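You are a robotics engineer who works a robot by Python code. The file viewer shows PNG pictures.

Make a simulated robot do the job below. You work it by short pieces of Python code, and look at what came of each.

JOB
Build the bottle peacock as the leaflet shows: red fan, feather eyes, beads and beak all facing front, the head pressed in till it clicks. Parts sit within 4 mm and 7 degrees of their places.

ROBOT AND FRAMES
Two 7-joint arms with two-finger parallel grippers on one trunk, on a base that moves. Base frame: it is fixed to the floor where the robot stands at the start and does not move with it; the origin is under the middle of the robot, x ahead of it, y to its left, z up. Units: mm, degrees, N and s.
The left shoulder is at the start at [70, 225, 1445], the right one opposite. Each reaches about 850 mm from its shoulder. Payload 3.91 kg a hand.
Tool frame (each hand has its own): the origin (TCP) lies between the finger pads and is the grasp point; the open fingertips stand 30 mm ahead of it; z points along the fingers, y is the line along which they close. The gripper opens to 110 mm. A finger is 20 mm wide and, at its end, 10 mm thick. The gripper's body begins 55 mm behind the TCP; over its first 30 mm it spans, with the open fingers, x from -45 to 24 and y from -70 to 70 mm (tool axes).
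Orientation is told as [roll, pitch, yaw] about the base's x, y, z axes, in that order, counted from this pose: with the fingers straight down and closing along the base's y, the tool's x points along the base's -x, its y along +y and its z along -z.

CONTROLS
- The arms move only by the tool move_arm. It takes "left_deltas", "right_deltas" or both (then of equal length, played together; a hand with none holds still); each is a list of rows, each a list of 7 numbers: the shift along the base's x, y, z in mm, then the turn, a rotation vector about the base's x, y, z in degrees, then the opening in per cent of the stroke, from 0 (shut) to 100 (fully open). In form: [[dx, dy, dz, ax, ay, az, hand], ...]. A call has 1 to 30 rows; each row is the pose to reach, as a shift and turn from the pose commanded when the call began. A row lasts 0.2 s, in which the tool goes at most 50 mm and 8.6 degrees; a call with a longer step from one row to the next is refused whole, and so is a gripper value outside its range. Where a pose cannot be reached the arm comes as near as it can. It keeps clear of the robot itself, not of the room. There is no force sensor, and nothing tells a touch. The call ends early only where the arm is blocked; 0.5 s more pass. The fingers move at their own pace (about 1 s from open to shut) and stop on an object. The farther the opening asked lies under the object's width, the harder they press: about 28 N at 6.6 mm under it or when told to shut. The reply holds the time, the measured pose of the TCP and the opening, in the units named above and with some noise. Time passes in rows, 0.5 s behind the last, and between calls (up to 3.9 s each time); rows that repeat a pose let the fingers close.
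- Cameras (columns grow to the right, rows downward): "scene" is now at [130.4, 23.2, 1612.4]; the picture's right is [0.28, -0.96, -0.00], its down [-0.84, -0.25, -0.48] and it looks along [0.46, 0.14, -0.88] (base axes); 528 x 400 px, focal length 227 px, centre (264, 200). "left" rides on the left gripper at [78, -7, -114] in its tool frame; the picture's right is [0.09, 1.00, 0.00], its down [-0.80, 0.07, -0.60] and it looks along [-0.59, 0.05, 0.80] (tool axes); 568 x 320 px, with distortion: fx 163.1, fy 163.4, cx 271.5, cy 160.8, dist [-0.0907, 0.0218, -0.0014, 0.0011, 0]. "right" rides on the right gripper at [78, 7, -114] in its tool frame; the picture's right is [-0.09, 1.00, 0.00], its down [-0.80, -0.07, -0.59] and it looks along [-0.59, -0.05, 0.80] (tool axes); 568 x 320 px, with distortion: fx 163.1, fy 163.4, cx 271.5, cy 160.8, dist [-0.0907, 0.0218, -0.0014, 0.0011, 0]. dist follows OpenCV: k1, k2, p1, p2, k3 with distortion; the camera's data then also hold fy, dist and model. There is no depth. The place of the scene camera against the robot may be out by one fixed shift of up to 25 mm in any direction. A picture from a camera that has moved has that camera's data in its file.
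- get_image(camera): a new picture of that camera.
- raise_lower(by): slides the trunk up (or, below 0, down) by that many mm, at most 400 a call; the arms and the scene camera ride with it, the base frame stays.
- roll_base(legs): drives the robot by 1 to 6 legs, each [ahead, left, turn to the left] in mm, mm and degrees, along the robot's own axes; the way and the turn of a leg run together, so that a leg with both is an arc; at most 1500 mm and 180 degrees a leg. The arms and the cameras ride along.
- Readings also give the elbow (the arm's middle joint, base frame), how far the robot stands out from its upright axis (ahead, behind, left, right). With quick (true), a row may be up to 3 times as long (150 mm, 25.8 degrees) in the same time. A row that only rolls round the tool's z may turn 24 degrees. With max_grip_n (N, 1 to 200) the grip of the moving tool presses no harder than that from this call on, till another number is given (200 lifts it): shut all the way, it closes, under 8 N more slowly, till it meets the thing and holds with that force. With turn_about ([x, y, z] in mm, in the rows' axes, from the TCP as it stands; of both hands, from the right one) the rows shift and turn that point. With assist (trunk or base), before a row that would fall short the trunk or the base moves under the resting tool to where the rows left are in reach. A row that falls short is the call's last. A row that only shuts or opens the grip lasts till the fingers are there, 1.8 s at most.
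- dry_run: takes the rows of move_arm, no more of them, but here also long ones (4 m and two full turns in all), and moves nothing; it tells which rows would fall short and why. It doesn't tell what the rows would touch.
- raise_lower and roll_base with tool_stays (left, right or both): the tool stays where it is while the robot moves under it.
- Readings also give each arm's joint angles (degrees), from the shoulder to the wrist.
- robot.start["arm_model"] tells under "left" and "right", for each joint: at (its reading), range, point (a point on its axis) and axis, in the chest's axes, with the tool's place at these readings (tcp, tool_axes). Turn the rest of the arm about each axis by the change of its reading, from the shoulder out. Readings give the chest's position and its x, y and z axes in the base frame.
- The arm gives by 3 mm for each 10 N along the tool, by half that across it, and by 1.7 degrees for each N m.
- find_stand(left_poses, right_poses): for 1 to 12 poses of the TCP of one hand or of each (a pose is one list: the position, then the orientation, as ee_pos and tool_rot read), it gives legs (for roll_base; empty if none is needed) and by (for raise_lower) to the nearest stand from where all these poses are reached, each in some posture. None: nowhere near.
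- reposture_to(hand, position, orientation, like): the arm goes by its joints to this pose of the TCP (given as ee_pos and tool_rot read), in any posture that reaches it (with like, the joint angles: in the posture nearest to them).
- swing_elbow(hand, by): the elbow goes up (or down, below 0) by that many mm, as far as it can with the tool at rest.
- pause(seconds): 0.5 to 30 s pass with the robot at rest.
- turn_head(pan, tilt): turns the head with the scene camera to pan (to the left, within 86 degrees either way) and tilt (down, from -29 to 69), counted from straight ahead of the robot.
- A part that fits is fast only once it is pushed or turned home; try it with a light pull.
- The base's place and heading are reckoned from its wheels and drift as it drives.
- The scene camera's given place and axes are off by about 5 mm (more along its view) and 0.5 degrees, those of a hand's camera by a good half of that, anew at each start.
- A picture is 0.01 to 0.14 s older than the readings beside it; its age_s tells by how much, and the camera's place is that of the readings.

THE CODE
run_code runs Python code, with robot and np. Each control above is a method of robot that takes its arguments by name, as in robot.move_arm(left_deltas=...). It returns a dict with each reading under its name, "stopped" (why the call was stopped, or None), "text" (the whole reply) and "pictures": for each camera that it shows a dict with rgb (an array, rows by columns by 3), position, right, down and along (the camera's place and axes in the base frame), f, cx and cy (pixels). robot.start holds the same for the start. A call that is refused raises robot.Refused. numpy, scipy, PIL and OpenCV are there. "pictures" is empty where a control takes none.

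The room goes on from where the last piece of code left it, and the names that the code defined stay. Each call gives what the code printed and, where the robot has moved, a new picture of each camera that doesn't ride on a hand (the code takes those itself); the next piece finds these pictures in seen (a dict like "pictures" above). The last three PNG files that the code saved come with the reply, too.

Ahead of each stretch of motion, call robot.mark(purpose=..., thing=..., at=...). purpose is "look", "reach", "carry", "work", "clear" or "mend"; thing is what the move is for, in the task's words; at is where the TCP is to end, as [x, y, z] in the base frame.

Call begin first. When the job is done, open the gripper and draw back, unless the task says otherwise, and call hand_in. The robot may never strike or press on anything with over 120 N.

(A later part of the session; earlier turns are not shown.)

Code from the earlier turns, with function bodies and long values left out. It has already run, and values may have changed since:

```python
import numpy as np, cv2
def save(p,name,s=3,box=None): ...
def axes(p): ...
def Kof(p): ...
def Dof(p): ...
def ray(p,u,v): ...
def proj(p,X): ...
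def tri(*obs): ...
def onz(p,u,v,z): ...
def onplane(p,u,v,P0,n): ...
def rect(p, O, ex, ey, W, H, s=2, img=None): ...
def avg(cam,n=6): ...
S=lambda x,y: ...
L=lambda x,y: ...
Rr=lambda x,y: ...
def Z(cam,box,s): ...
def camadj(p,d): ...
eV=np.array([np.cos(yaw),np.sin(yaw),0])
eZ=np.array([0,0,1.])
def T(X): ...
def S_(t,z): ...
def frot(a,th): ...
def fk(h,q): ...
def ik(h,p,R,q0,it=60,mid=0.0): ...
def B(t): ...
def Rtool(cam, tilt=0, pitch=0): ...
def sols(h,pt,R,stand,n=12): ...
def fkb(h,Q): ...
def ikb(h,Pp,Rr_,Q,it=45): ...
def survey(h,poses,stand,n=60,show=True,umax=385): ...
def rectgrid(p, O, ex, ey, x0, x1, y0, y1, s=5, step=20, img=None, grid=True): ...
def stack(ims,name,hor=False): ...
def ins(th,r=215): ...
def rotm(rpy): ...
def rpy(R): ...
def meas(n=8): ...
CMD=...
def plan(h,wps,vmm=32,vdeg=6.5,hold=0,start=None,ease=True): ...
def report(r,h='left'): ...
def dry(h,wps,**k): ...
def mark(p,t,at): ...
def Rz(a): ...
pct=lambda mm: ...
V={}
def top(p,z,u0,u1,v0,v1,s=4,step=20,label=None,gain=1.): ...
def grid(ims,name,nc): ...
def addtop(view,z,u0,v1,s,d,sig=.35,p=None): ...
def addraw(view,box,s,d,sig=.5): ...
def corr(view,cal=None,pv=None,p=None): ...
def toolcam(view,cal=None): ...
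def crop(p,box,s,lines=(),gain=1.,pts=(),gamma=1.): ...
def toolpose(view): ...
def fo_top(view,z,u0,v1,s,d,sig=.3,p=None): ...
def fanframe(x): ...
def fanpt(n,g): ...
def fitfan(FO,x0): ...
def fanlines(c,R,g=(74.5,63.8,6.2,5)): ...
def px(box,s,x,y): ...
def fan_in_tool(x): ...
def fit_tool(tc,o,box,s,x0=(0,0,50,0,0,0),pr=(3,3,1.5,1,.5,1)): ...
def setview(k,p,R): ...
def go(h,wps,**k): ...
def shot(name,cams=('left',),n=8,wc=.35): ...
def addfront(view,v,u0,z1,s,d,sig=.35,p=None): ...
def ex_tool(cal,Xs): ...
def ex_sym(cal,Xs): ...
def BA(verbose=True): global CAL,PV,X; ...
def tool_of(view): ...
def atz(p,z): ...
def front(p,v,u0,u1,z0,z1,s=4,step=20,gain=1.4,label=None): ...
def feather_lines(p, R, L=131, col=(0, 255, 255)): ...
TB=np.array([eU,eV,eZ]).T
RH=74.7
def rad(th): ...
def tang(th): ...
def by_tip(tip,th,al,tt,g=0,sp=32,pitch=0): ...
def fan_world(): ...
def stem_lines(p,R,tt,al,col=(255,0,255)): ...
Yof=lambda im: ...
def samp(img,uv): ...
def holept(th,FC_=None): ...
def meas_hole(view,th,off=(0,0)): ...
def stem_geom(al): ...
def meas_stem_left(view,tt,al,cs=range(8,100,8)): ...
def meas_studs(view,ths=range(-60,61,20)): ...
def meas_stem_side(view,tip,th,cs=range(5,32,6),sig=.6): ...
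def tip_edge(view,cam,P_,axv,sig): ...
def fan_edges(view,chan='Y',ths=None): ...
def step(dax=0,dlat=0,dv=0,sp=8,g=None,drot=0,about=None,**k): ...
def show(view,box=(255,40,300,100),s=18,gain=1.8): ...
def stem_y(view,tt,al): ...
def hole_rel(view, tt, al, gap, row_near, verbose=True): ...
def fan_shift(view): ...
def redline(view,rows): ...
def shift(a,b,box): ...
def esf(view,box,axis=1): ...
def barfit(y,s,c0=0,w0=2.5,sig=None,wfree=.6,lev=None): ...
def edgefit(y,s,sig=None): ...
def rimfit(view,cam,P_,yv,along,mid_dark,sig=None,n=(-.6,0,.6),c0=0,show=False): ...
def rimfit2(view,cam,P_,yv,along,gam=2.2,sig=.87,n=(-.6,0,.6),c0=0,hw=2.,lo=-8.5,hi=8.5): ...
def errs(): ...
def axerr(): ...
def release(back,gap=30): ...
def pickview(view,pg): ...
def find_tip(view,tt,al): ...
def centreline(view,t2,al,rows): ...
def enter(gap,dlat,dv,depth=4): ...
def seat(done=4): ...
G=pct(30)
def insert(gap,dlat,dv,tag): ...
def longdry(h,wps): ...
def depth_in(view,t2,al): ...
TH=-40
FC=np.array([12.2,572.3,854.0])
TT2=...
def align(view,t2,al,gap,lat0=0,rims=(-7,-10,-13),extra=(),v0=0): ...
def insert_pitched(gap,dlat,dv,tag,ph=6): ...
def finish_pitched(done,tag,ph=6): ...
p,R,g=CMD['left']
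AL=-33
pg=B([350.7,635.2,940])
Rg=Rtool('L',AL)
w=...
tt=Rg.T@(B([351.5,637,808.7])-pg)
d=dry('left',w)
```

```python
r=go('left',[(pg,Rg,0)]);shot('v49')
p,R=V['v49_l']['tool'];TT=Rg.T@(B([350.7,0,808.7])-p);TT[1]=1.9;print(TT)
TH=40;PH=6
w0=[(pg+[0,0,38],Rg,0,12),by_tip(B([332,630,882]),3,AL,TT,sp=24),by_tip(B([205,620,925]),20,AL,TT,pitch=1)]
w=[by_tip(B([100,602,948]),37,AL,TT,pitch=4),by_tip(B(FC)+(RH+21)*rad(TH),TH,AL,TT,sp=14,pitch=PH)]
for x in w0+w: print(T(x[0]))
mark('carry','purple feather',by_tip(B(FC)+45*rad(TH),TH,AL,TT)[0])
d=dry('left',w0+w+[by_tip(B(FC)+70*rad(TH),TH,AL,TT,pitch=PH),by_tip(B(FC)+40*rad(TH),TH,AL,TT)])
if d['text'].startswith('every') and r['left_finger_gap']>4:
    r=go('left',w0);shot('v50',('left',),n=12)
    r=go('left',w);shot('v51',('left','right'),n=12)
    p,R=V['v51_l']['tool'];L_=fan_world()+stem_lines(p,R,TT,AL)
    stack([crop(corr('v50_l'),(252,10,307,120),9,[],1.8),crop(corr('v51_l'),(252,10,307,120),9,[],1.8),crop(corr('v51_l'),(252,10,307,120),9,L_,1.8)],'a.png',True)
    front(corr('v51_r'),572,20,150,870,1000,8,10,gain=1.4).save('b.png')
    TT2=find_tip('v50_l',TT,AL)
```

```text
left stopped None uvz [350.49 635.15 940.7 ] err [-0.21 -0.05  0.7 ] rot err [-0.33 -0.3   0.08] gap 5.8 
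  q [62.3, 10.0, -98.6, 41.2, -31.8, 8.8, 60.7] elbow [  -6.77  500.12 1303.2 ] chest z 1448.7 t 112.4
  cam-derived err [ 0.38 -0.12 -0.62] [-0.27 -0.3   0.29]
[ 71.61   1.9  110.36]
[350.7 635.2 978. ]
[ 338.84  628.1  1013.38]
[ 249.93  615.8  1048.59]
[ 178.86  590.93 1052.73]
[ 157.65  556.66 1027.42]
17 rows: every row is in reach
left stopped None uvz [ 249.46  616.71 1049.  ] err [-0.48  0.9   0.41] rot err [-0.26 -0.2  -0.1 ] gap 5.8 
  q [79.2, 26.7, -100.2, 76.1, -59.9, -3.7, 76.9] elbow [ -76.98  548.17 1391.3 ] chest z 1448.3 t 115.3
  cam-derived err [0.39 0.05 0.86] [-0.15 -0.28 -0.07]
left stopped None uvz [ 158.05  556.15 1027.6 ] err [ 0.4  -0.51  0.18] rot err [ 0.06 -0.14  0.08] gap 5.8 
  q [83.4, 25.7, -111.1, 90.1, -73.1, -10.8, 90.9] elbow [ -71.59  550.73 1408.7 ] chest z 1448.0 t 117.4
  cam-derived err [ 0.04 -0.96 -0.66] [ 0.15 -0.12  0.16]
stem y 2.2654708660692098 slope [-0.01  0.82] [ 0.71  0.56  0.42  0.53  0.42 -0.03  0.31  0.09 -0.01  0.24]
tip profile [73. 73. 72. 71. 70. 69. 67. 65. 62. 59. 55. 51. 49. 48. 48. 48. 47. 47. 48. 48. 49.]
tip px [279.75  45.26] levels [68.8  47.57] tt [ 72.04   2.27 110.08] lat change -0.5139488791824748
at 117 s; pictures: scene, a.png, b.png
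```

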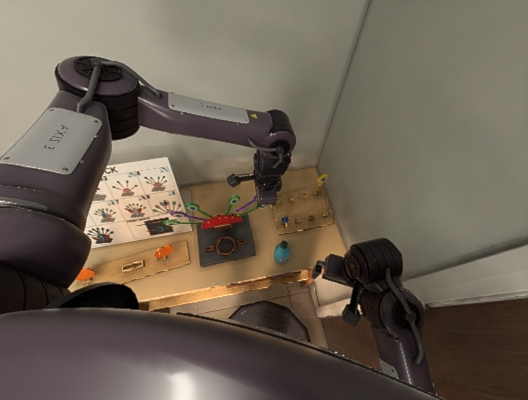

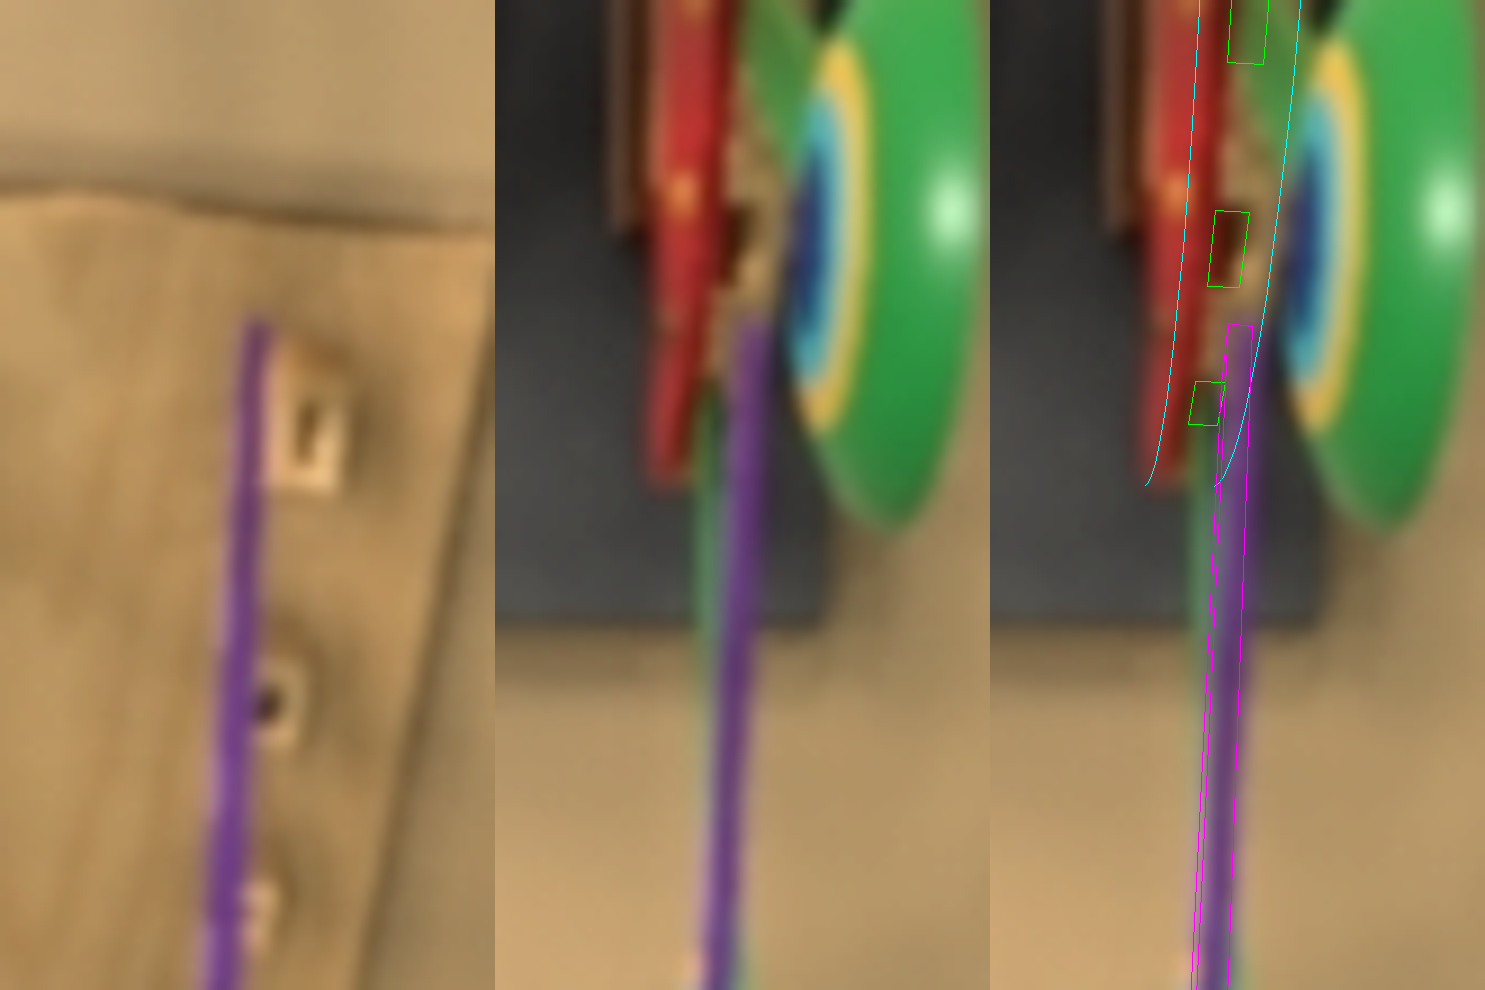

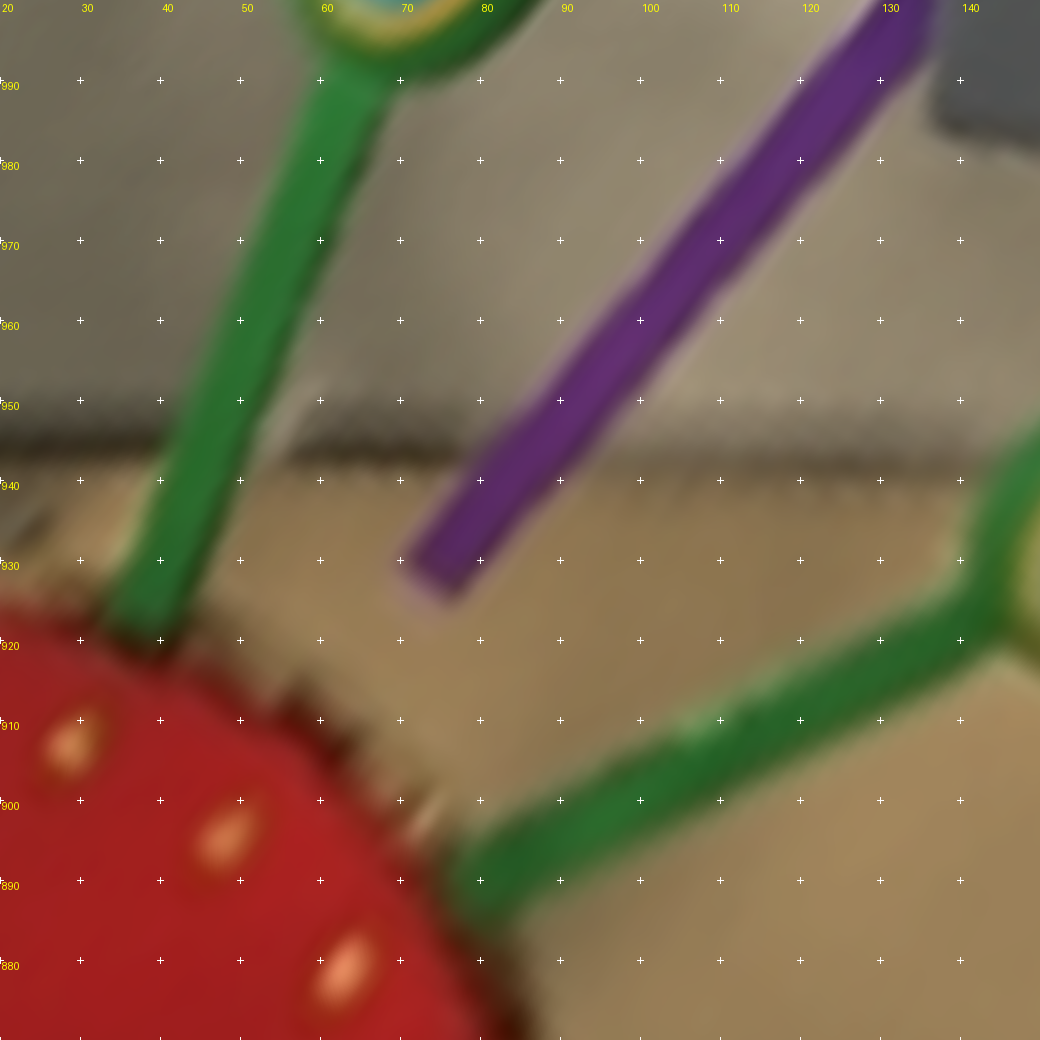

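```python
TT2[1]=2.5
p,R=V['v51_l']['tool'];gap=(p+R@TT2-B(FC))@rad(TH)-75;print(gap, T(p+R@TT2), 'model lat',(B(FC)-(p+R@TT2))@tang(TH),'model v',(B(FC)-(p+R@TT2))@eV)
lat,hv,rv=align('v51_l',TT2,AL,gap,0,v0=0)
stack([show('v51_l',(250,20,300,100),12),crop(corr('v51_r'),(150,60,330,220),5,gain=1.3)],'a.png',True)
```

```text
20.889609542421084 [ 73.69 572.51 927.58] model lat 0.1906037804587396 model v -0.20615722400645808
near edge [278.79  32.14] [71.82 25.78] lat -0.5323151095149538
 hole v [-0.35  1.61 54.12 37.23 20.71 71.22 36.95]
  rim -7 [ 0.1   1.86 62.81 32.29 70.2  65.92 54.41]
  rim -10 [ 0.25  1.17 53.05 37.15 65.21 65.03 71.36]
  rim -13 [ 0.5   1.95 50.98 35.13 64.65 60.31 80.59]
at 117 s; pictures: a.png
```

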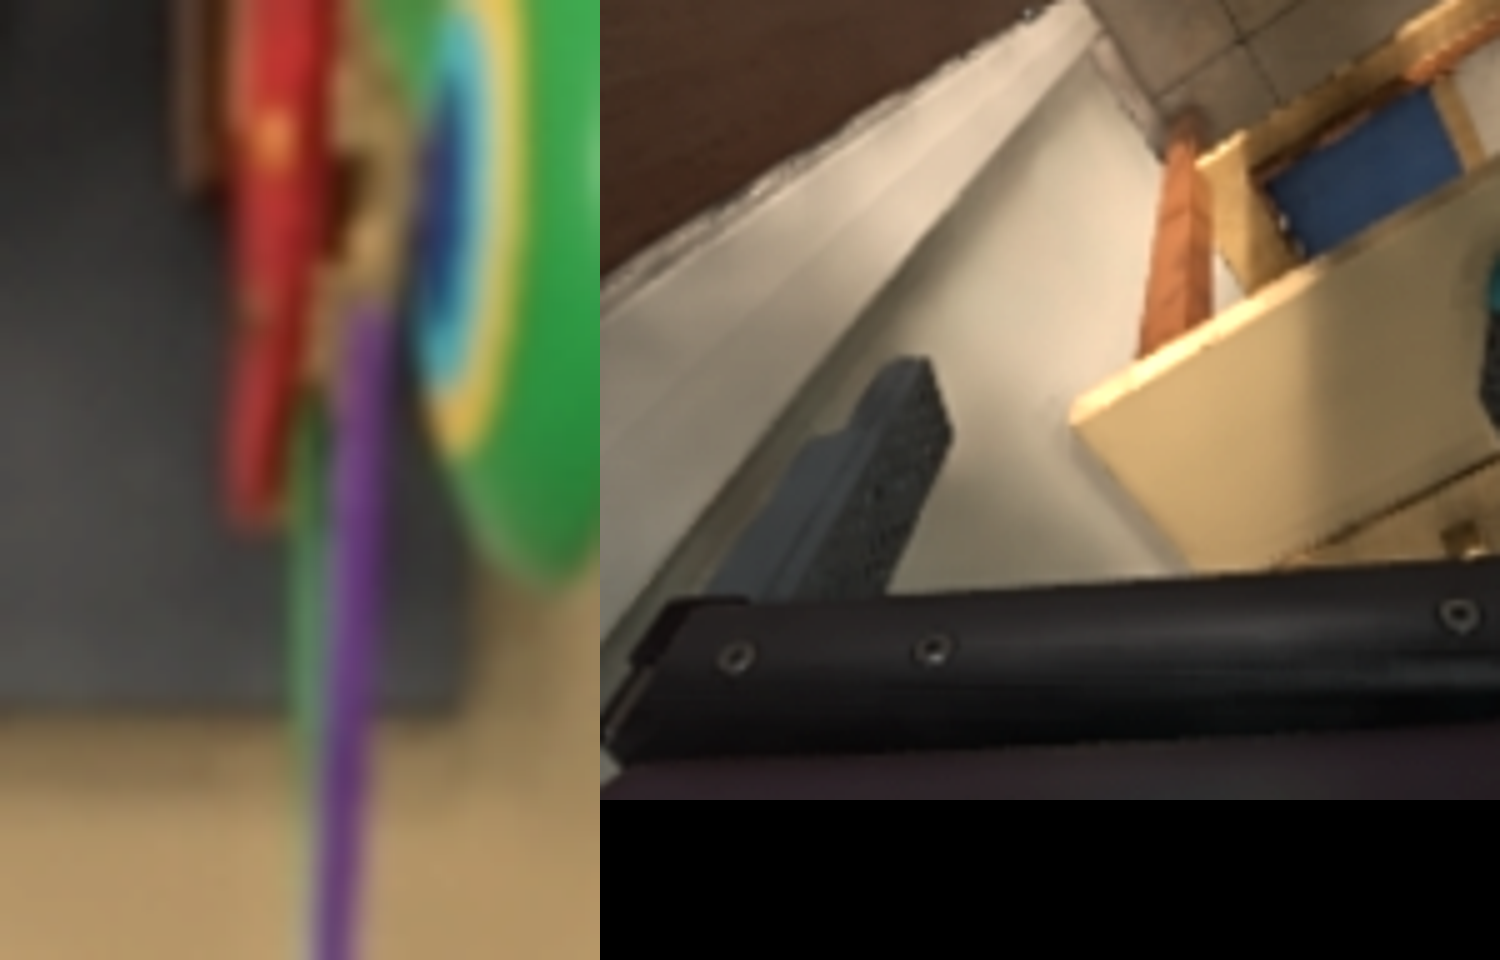

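```python
mark('carry','purple feather',CMD['left'][0]-50*rad(TH))
step(-(gap-6),0.2,0,sp=9);shot('v52',('left','right'),n=12,wc=0)
p,R=V['v52_l']['tool'];gap=(p+R@TT2-B(FC))@rad(TH)-75;print(gap, T(p+R@TT2), 'model lat',(B(FC)-(p+R@TT2))@tang(TH),'model v',(B(FC)-(p+R@TT2))@eV)
lat,hv,rv=align('v52_l',TT2,AL,6,-.7,v0=0)
stack([show('v52_l',(255,20,300,80),16),front(corr('v52_r'),572.3,30,110,880,970,10,10)],'a.png',True)
```

```text
left stopped None uvz [ 149.05  556.87 1015.8 ] err [ 0.82  0.21 -0.08] rot err [-0.13 -0.02  0.11] gap 5.8 
  q [82.3, 26.7, -111.8, 90.2, -71.7, -11.8, 90.0] elbow [ -76.92  553.31 1404.9 ] chest z 1448.0 t 118.7
  cam-derived err [ 1.45 -0.37  0.91] [ 0.04 -0.17  0.08]
6.573570492231511 [ 65.02 572.73 916.16] model lat -0.5055091940333 model v -0.42612115185264815
near edge [279.86  39.61] [69.31 11.92] lat -1.1203129503645597
 hole v [ 0.2   2.31 61.44 33.78 -5.15 61.08 43.2 ]
  rim -7 [ 0.15  2.42 77.32 31.09 70.37 67.64 67.37]
  rim -10 [-0.    2.18 56.6  36.14 64.37 63.29 65.09]
  rim -13 [ 0.55  1.28 54.22 30.5  60.33 56.85 66.62]
at 119 s; pictures: scene, a.png
```

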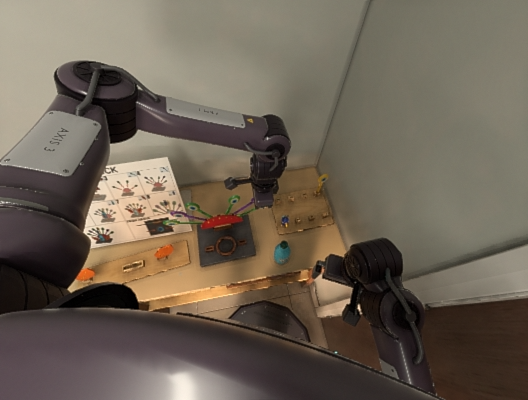

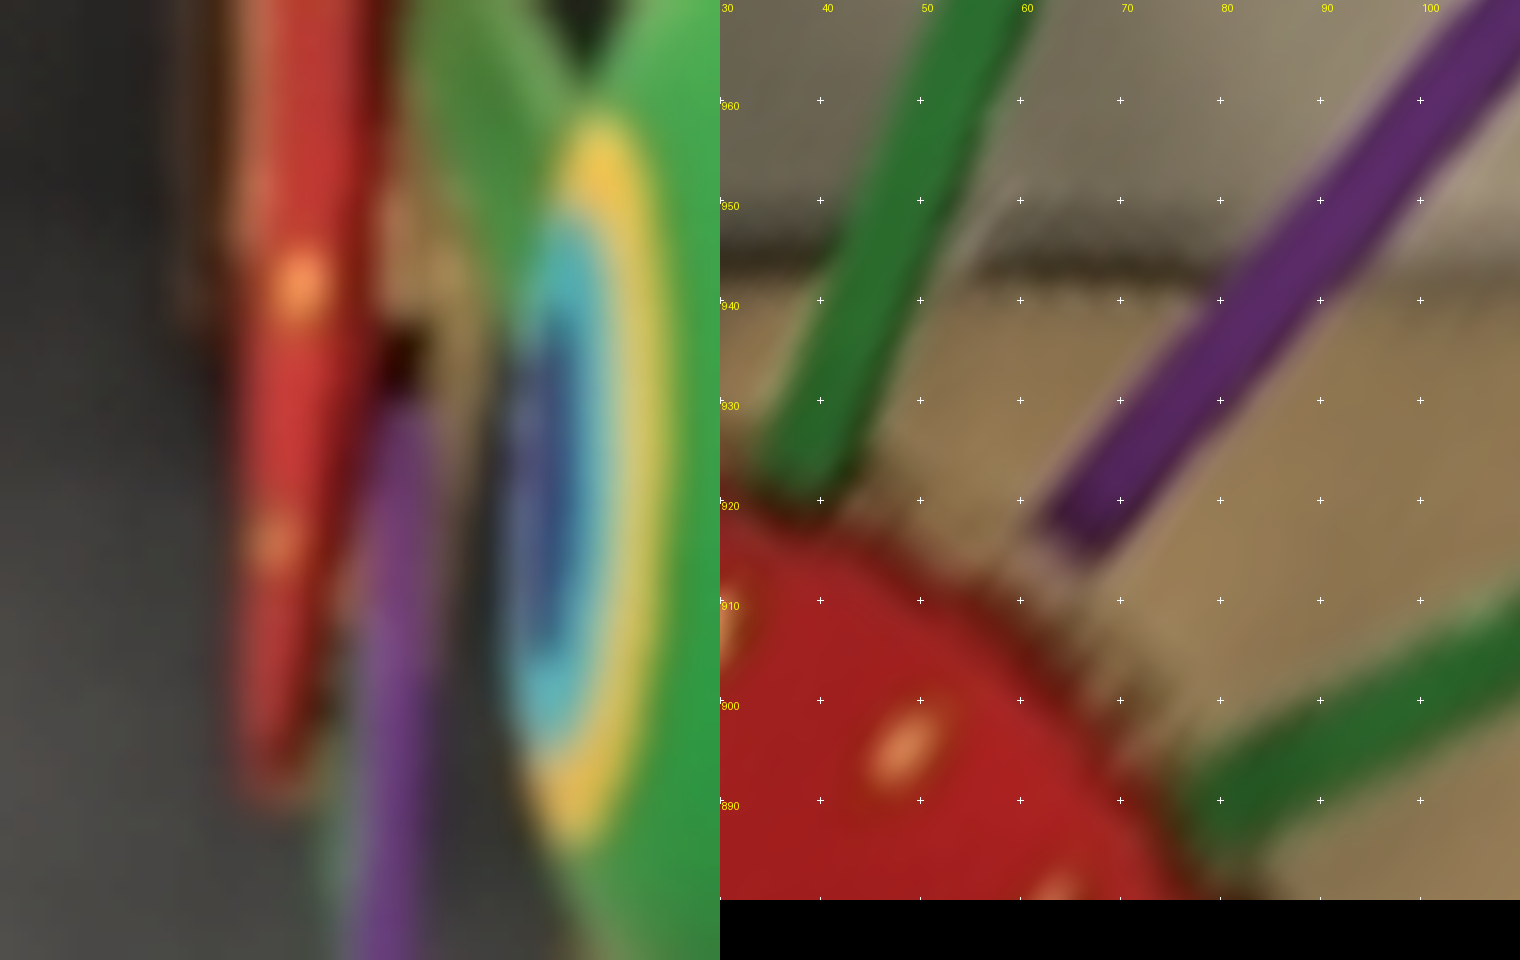

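```python
e=insert_pitched(6.3,-0.37,0.1,'v53')
stack([show('v52_l',(255,20,300,80),16),show('v53a_l',(255,20,300,80),16)],'a.png',True)
```

```text
left stopped None uvz [ 141.44  557.34 1008.2 ] err [0.43 0.58 0.35] rot err [-0.05 -0.33  0.09] gap 5.8 
  q [81.4, 27.7, -112.4, 90.4, -70.5, -12.8, 89.3] elbow [ -83.45  549.9  1398.4 ] chest z 1448.0 t 120.1
  axial err 0.6 lateral 0.1 v 0.5
  cam-derived err [0.5  0.37 0.47] [ 0.16 -0.17  0.07]
[41 42 43 44 45 46 47 48 49 50 51 52 53 54 55 56 57 58] 
 [65 67 66 60 48 37 35 38 39 37 35 35 38 40 42 42 44 44]
at 120 s; pictures: scene, a.png
```

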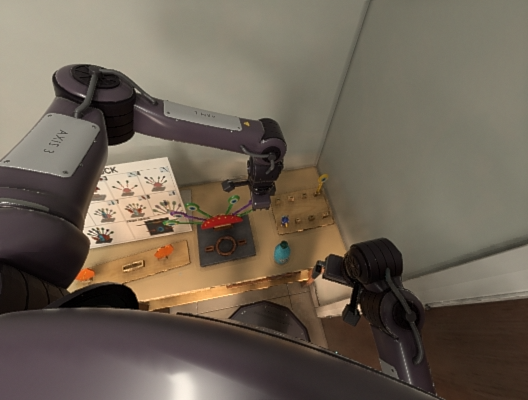

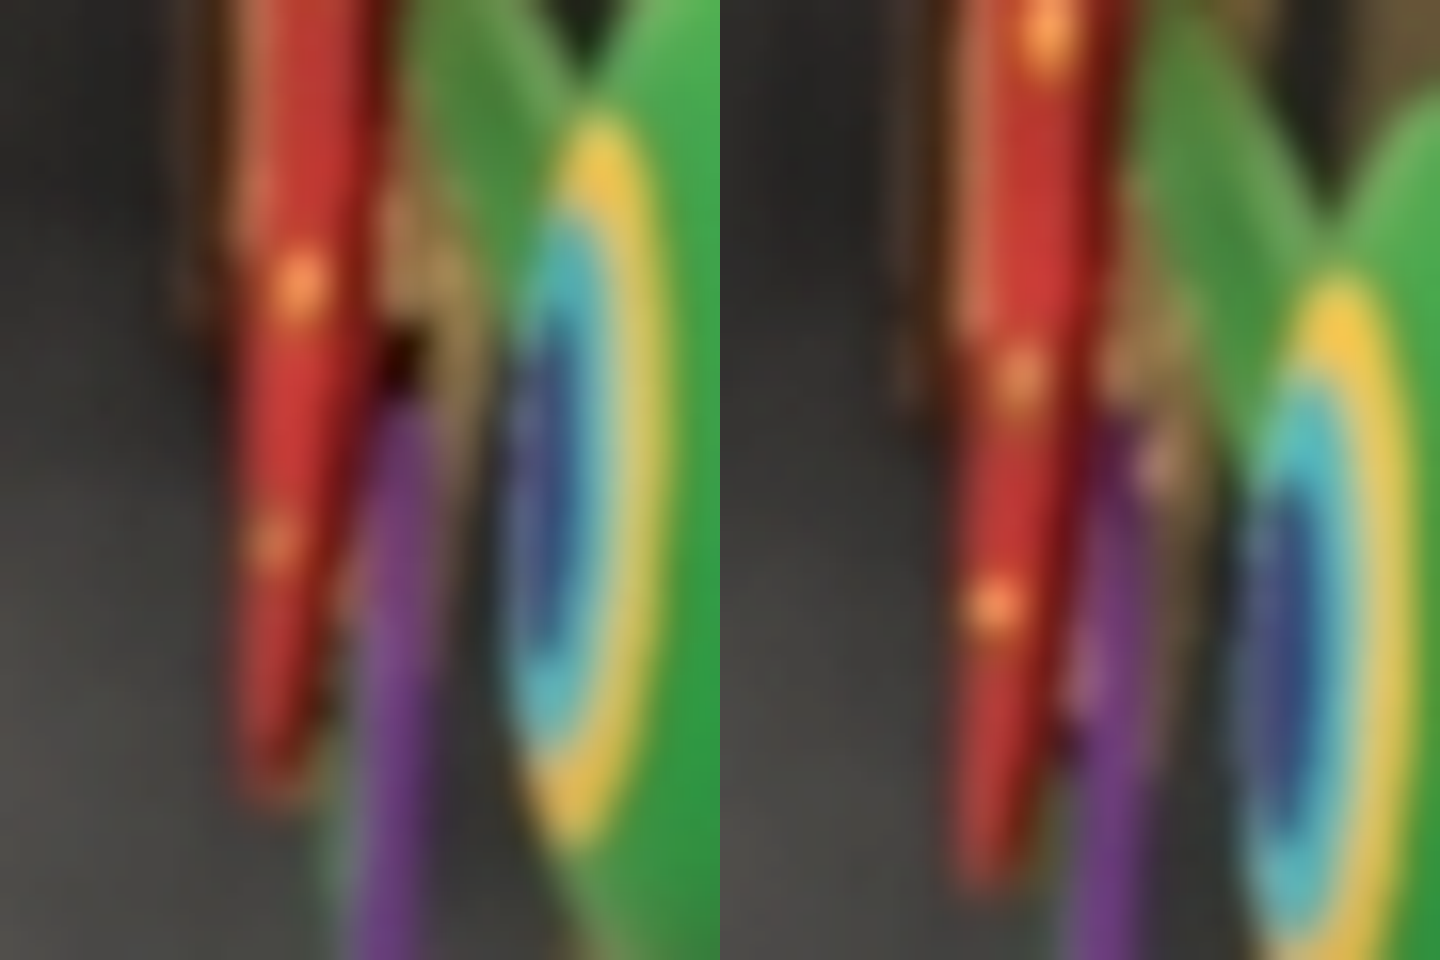

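```python
finish_pitched(4.5,'v54')
stack([front(corr('v54_r'),572.3,-170,200,800,1080,3,20)],'a.png',True)
```

```text
left stopped None uvz [125.88 570.93 987.5 ] err [3.08 0.67 1.36] rot err [ 0.   0.  -0.2] gap 5.8 
  q [78.8, 29.5, -112.0, 84.5, -68.7, -7.9, 85.0] elbow [ -95.39  547.53 1387.1 ] chest z 1446.7 t 122.1
  axial err 3.5 lateral 1.4 v 0.9
  cam-derived err [4.03 1.5  2.77] [ 0.12  0.01 -0.04]
tip radius 44.176844539109254
at 122 s; pictures: scene, a.png
```

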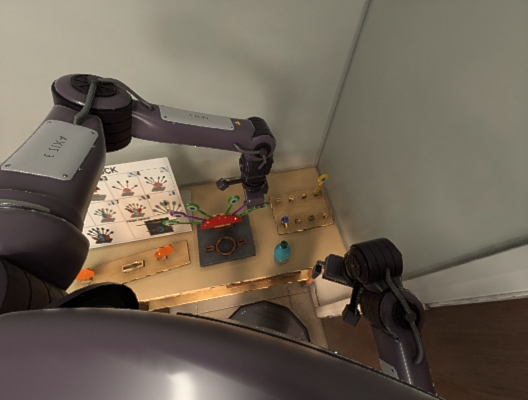

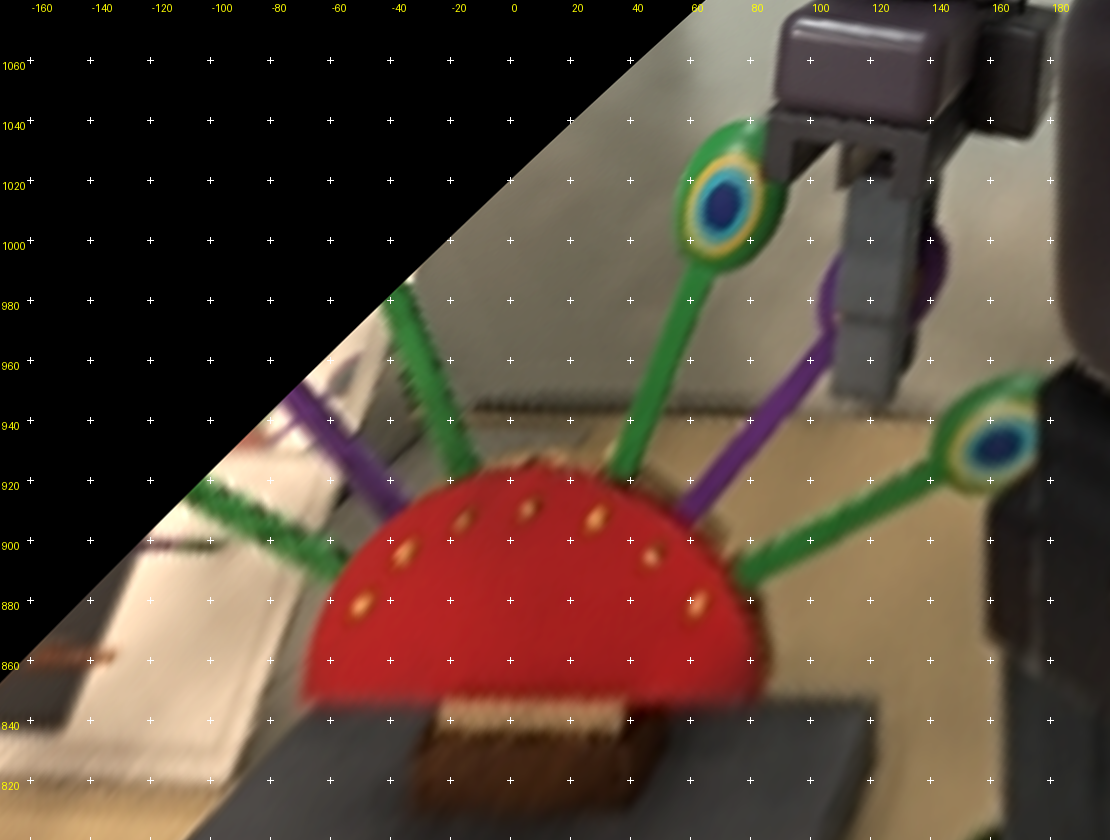

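```python
print(T(pg),TB)
pg=B([404.5,635.2,940])
for al in(-33,-36,-40):
    Rg=Rtool('L',al);p,R,g=CMD['left']
    print(al,longdry('left',[(p+B([10,0,60])-B([0,0,0]),R,G),(B([300,620,1040]),Rg,G),(pg-45*Rg[:,2],Rg,G),(pg,Rg,G),(pg+40*eZ,Rg,G)])[:700]);print()
```

```text
[350.7 635.2 940. ] [[ 0.24  0.97  0.  ]
 [-0.97  0.24  0.  ]
 [ 0.    0.    1.  ]]
-33 every row is in reach

-36 every row is in reach

-40 every row is in reach

at 122 s; pictures: scene
```

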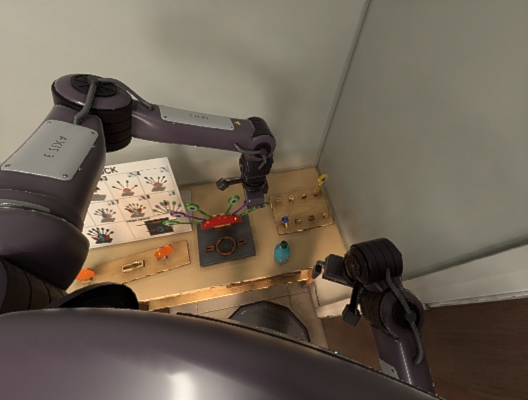

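```python
p,R,g=CMD['left'];mark('clear','purple feather',p+50*rad(TH));release(3)
AL=-33;Rg=Rtool('L',AL);p,R,g=CMD['left']
mark('reach','yellow feather',pg)
go('left',[(p+48*rad(TH)+8*eZ,Rtool('L',2),G,26),(B([275,612,1028]),Rtool('L',-22),G,36),(pg-52*Rg[:,2],Rg,G,32),(pg,Rg,pct(26),20)])
shot('v55',('left',));pickview('v55_l',pg)
```

```text
left stopped None uvz [125.37 570.96 987.5 ] err [ 0.65  0.7  -0.94] rot err [-0.1   0.   -0.09] gap 29.9 
  q [78.9, 29.5, -111.9, 84.4, -68.9, -7.8, 85.0] elbow [ -95.39  547.53 1387.1 ] chest z 1447.6 t 123.0
left stopped None uvz [407.59 636.69 940.2 ] err [3.09 1.49 0.2 ] rot err [-0.08  0.1   0.25] gap 25.7 
  q [62.0, -12.6, -121.3, 9.0, -23.7, 28.7, 77.1] elbow [  85.69  433.49 1302.2 ] chest z 1445.6 t 126.4
  cam-derived err [3.39 0.87 0.14] [ 0.05 -0.04  0.05]
at 126 s; pictures: scene, a.png
```

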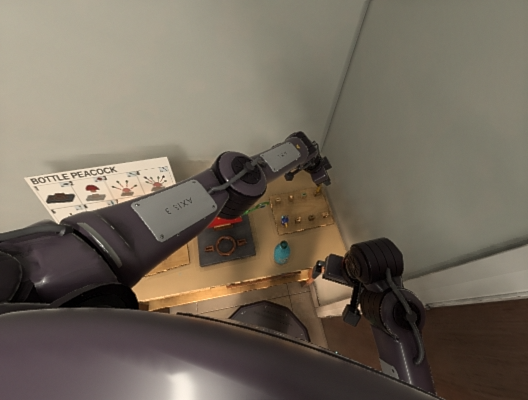

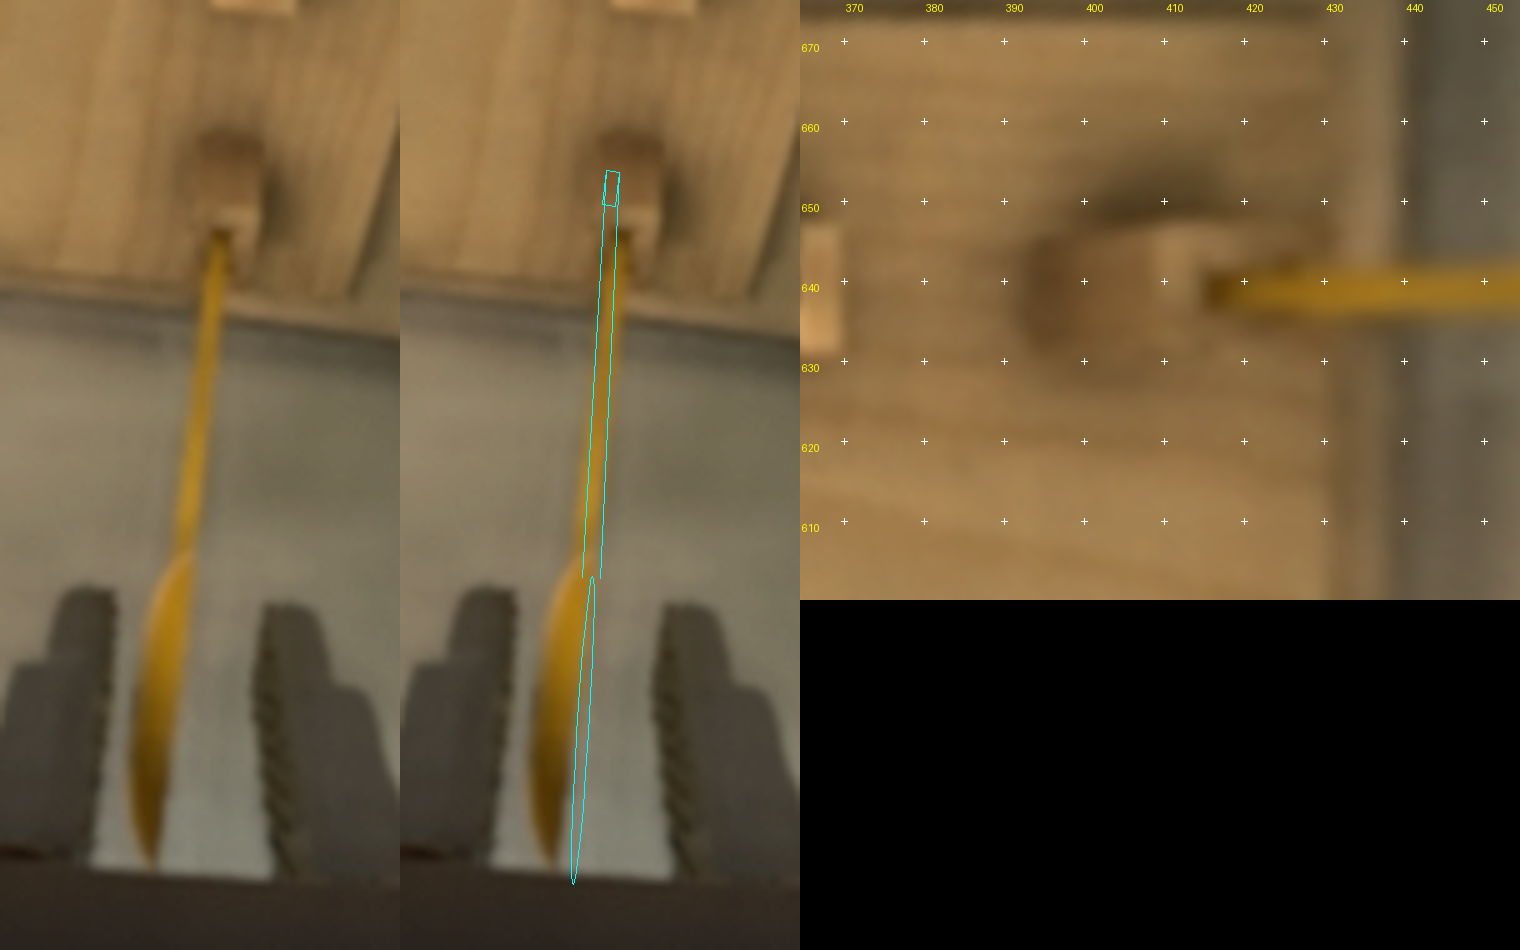

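```python
go('left',[(pg,Rg,0)],ease=False);shot('v56',('left',),wc=0)
p,R=V['v56_l']['tool'];TT=R.T@(B([404.5,0,808.7])+0*p-p);TT[1]=2.2;print(T(p),TT)
TT=Rg.T@(B([404.5,T(p)[1],808.7])-p);TT[1]=2.2;print(TT)
stack([crop(corr('v56_l'),(235,10,315,200),5,[],1.8),crop(corr('v56_l'),(235,10,315,200),5,stem_lines(p,R,TT,AL),1.8)],'a.png',True)
```

```text
left stopped None uvz [407.51 636.4  939.9 ] err [ 3.01  1.2  -0.1 ] rot err [-0.34 -0.   -0.12] gap 5.6 
  q [61.9, -12.8, -122.5, 8.8, -23.1, 29.2, 78.3] elbow [  86.46  430.82 1301.4 ] chest z 1445.6 t 127.4
  cam-derived err [ 3.27  0.58 -0.16] [-0.05  0.05  0.04]
[407.57 636.25 939.89] [ 74.82   2.2  110.75]
[ 74.03   2.2  108.35]
at 127 s; pictures: scene, a.png
```

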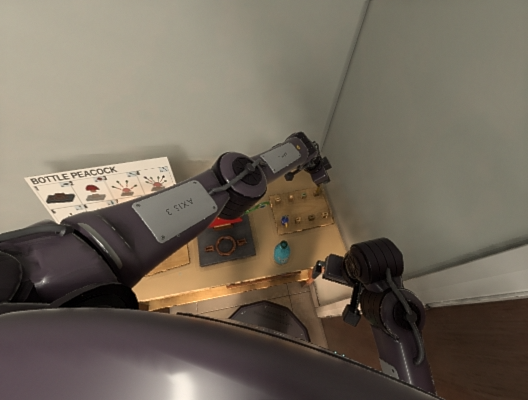

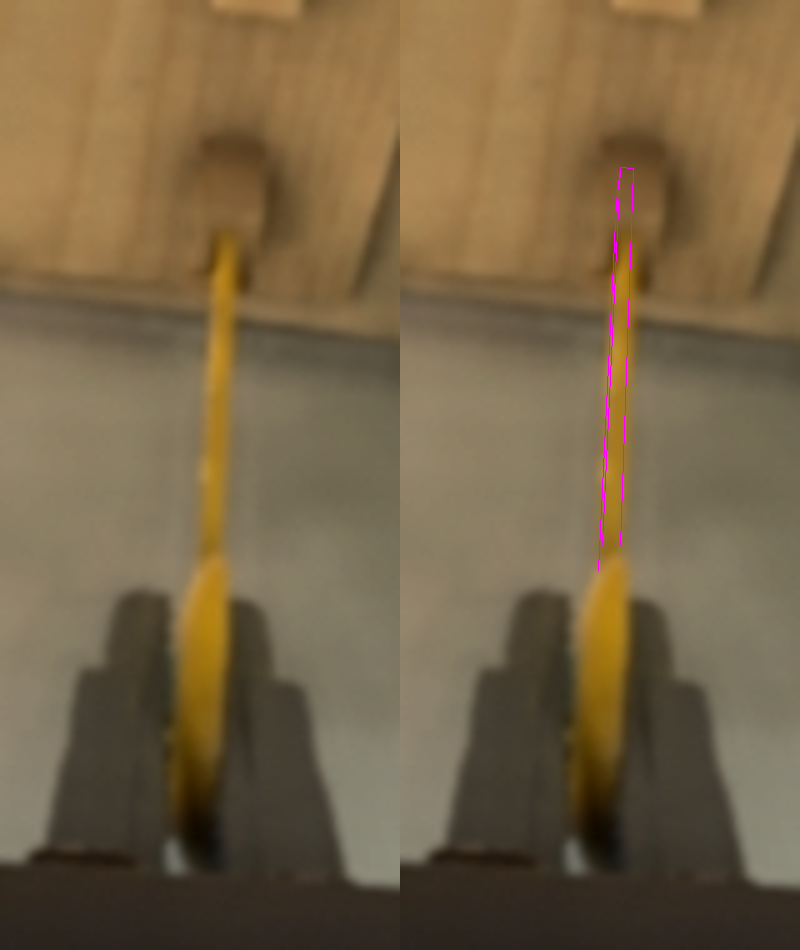

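```python
TH=0;PH=6
mark('carry','yellow feather',B([12,572,1030]))
p,R,g=CMD['left']
wps=[(p+38*eZ+B([-1,0,0])-B([0,0,0]),R,0,16),by_tip(B([345,600,925]),0,AL,TT,0,32,2),by_tip(B([200,542,962]),0,AL,TT,0,34,5),by_tip(B([10,543,943]),0,AL,TT,0,32,6)]
print(longdry('left',wps)[:200])
go('left',wps);shot('v57',('left',),n=12,wc=0)
TT2=find_tip('v57_l',TT,AL)
stack([show('v57_l',(255,20,300,100),12),crop(corr('v57_l'),(255,20,300,100),12,stem_lines(*V['v57_l']['tool'],TT2,AL),1.8)],'a.png',True)
```

```text
every row is in reach
left stopped None uvz [  12.64  526.48 1074.  ] err [-0.43 -0.62  0.76] rot err [-0.22 -0.29  0.05] gap 5.6 
  q [30.2, 90.9, -66.8, 127.1, -27.6, -5.7, 50.6] elbow [-363.64  410.56 1440.3 ] chest z 1445.5 t 131.6
  cam-derived err [-0.97  0.58  1.72] [-0.11 -0.32  0.04]
stem y -0.6449574976346284 slope [  0.05 -17.51] [-70.75   2.09   1.91   1.53   1.18   2.65 -10.3   -9.98 -57.55  -6.87]
tip profile [36. 36. 36. 37. 37. 37. 37. 37. 37. 38. 39. 41. 43. 44. 43. 42. 41. 40. 40. 39. 40.]
tip px [277.27  46.  ] levels [42.93 39.62] tt [ 71.09  -0.64 110.26] lat change 3.5060851766043517
at 132 s; pictures: scene, a.png
```

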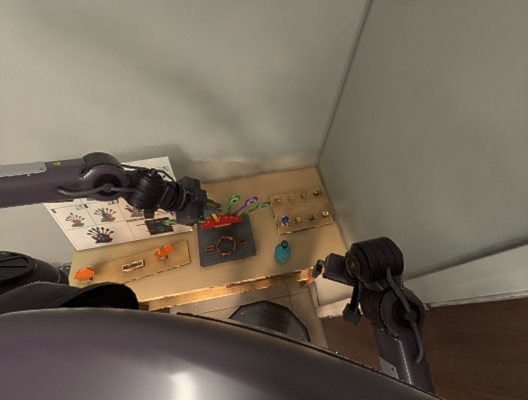

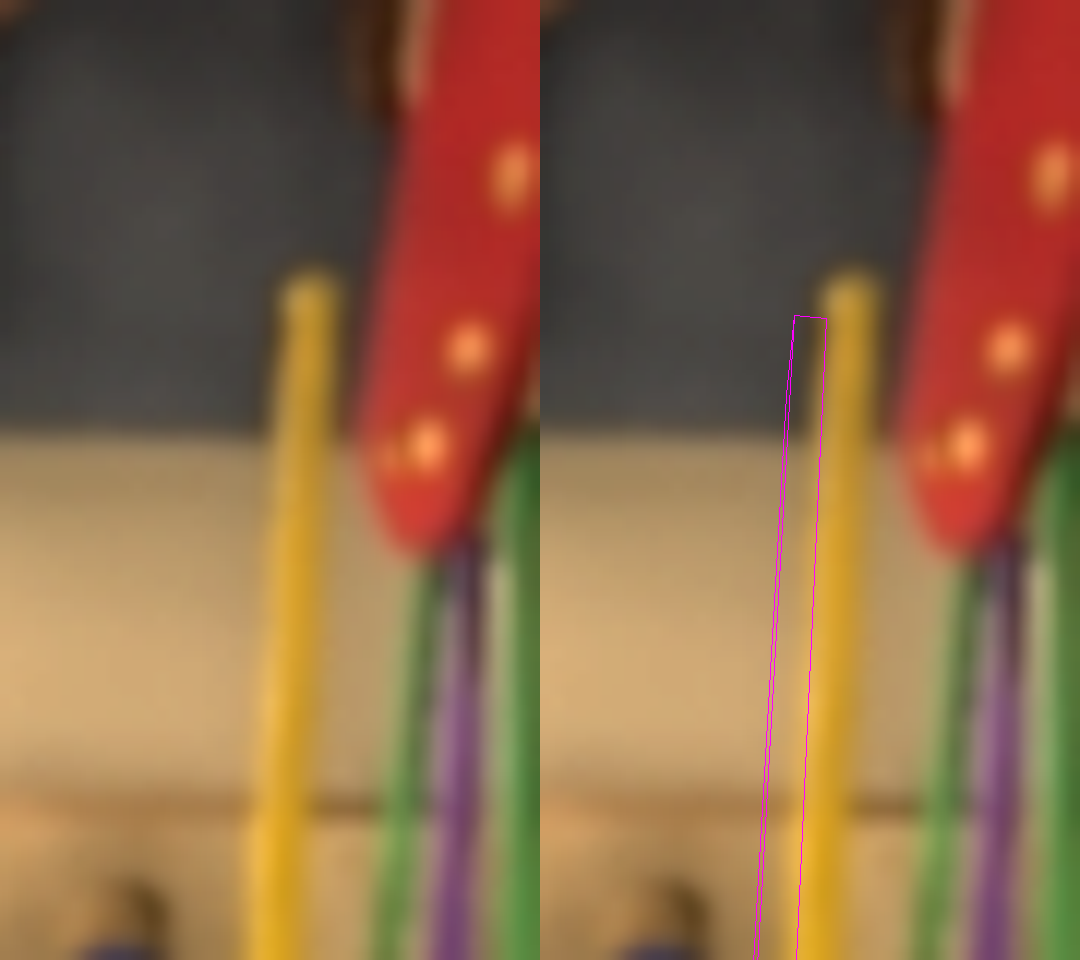

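```python
tc=toolcam('v57_l');Y=Yof(V['v57_l']['rgb'].astype(float));ax,wd,y_=stem_geom(AL)
print(Y[38:56,274:288].round().astype(int))
cs=[]
for r_ in range(45,53):
    y=Y[r_,275:286]**2.2;bg=np.interp(np.arange(11),[0,10],[y[0],y[0]]);w_=np.clip(y-bg,0,None)[:9];cx=(w_*np.arange(275,284)).sum()/w_.sum()
    X_=onplane(tc,cx,r_,TT-4*wd,wd);cs.append(X_[1]);print(r_,round(cx,2),X_.round(2),(X_-TT)@ax)
```

```text
[[36 36 36 36 35 34 34 33 33 33 33 33 33 39]
 [37 36 36 36 36 36 34 33 33 32 33 32 34 40]
 [37 37 37 37 37 36 35 34 33 32 33 32 36 42]
 [38 38 38 37 37 37 37 36 34 33 32 32 38 44]
 [38 38 38 37 38 42 46 46 41 36 33 33 39 45]
 [38 38 37 37 44 57 64 61 52 41 35 34 41 48]
 [39 38 38 39 53 73 79 72 60 45 35 36 43 49]
 [39 38 38 39 56 79 84 76 62 45 36 37 44 50]
 [39 38 37 38 53 75 82 76 61 44 35 38 45 50]
 [38 38 37 37 52 73 81 75 60 43 35 39 46 51]
 [37 37 36 38 54 75 82 76 61 43 36 41 47 50]
 [38 37 37 40 58 77 83 77 62 43 37 42 49 52]
 [37 37 37 43 62 79 84 77 62 44 38 44 50 52]
 [37 37 37 46 66 80 83 75 61 45 40 46 51 53]
 [38 37 37 48 68 81 81 74 60 44 41 48 52 54]
 [38 37 38 50 71 81 80 72 58 44 44 50 54 54]
 [39 38 38 52 73 82 80 72 58 45 46 52 55 54]
 [43 41 41 55 76 83 79 72 59 47 48 53 56 56]]
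45 280.13 [ 75.68   2.42 103.55] 3.1303807490864
46 280.18 [ 74.74   2.52 102.11] 4.842776888072833
47 280.2 [ 73.82   2.58 100.68] 6.545856812775372
48 280.16 [72.89  2.58 99.26] 8.245819092265087
49 280.08 [71.97  2.53 97.84] 9.937405410319698
50 279.99 [71.05  2.48 96.43] 11.614993348267921
51 279.89 [70.15  2.42 95.03] 13.280413427288911
52 279.79 [69.25  2.36 93.65] 14.930978992330095
at 132 s; pictures: none, as the robot has not moved
```

```python
t=TT.copy();t[1]=2.55
c=proj(tc,t-4*wd);a=proj(tc,t-4*wd+ax)-c;a/=np.linalg.norm(a);s=np.arange(-2.5,3.01,.25)
for gm in(1,2.2):
    c_=c.copy()
    for it in range(3):
        y=np.mean([samp(Y,c_+s[:,None]*a+[k_,0]) for k_ in(-.3,0,.3)],0)**gm;x=edgefit(y/y.max()*80,s);c_=c_+x[0]*a
    t2=onplane(tc,*c_,t,ax)+4*wd;t2[1]=t[1];print(gm,c_,t2,(t2-TT)@wd)
TT2=t2+.2*wd
w=by_tip(B(FC)+96*rad(0),0,AL,TT2,0,12,6);go('left',[w]);shot('v58',('left','right'),n=12,wc=0)
p,R=V['v58_l']['tool'];gap=(p+R@TT2-B(FC))@rad(TH)-75;print(gap, T(p+R@TT2), 'model lat',(B(FC)-(p+R@TT2))@tang(TH),'model v',(B(FC)-(p+R@TT2))@eV)
lat,hv,rv=align('v58_l',TT2,AL,gap,0,v0=0)
stack([show('v58_l',(255,10,300,70),16),front(corr('v58_r'),572.3,-30,50,900,990,10,10)],'a.png',True)
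```

```text
1 [280.34  42.7 ] [ 74.52   2.55 108.03] -0.5836655430038001
2.2 [280.33  42.99] [ 74.24   2.55 108.21] -0.2594015124601915
left stopped None uvz [  15.29  555.51 1079.7 ] err [-0.04 -0.54 -0.5 ] rot err [-0.22 -0.29  0.05] gap 5.6 
  q [32.4, 88.7, -64.0, 122.9, -32.3, -2.8, 51.4] elbow [-358.08  417.51 1429.1 ] chest z 1445.5 t 133.2
  cam-derived err [ 1.78 -0.71  0.26] [-0.15 -0.32  0.03]
20.60530843996878 [ 13.26 571.28 949.61] model lat -1.0552919286156794 model v 1.0214570247803412
near edge [279.26  28.77] [75.08 19.24] lat -1.9679889979246836
 hole v [ 1.    0.88 54.47 37.22  8.96 70.36 28.39]
  rim -7 [ 0.95  1.79 59.83 37.6  76.91 67.14 24.48]
  rim -10 [ 1.    0.81 52.05 39.86 73.55 65.15 20.53]
  rim -13 [ 0.95  1.08 54.34 38.85 67.79 59.35 42.2 ]
at 133 s; pictures: scene, a.png
```

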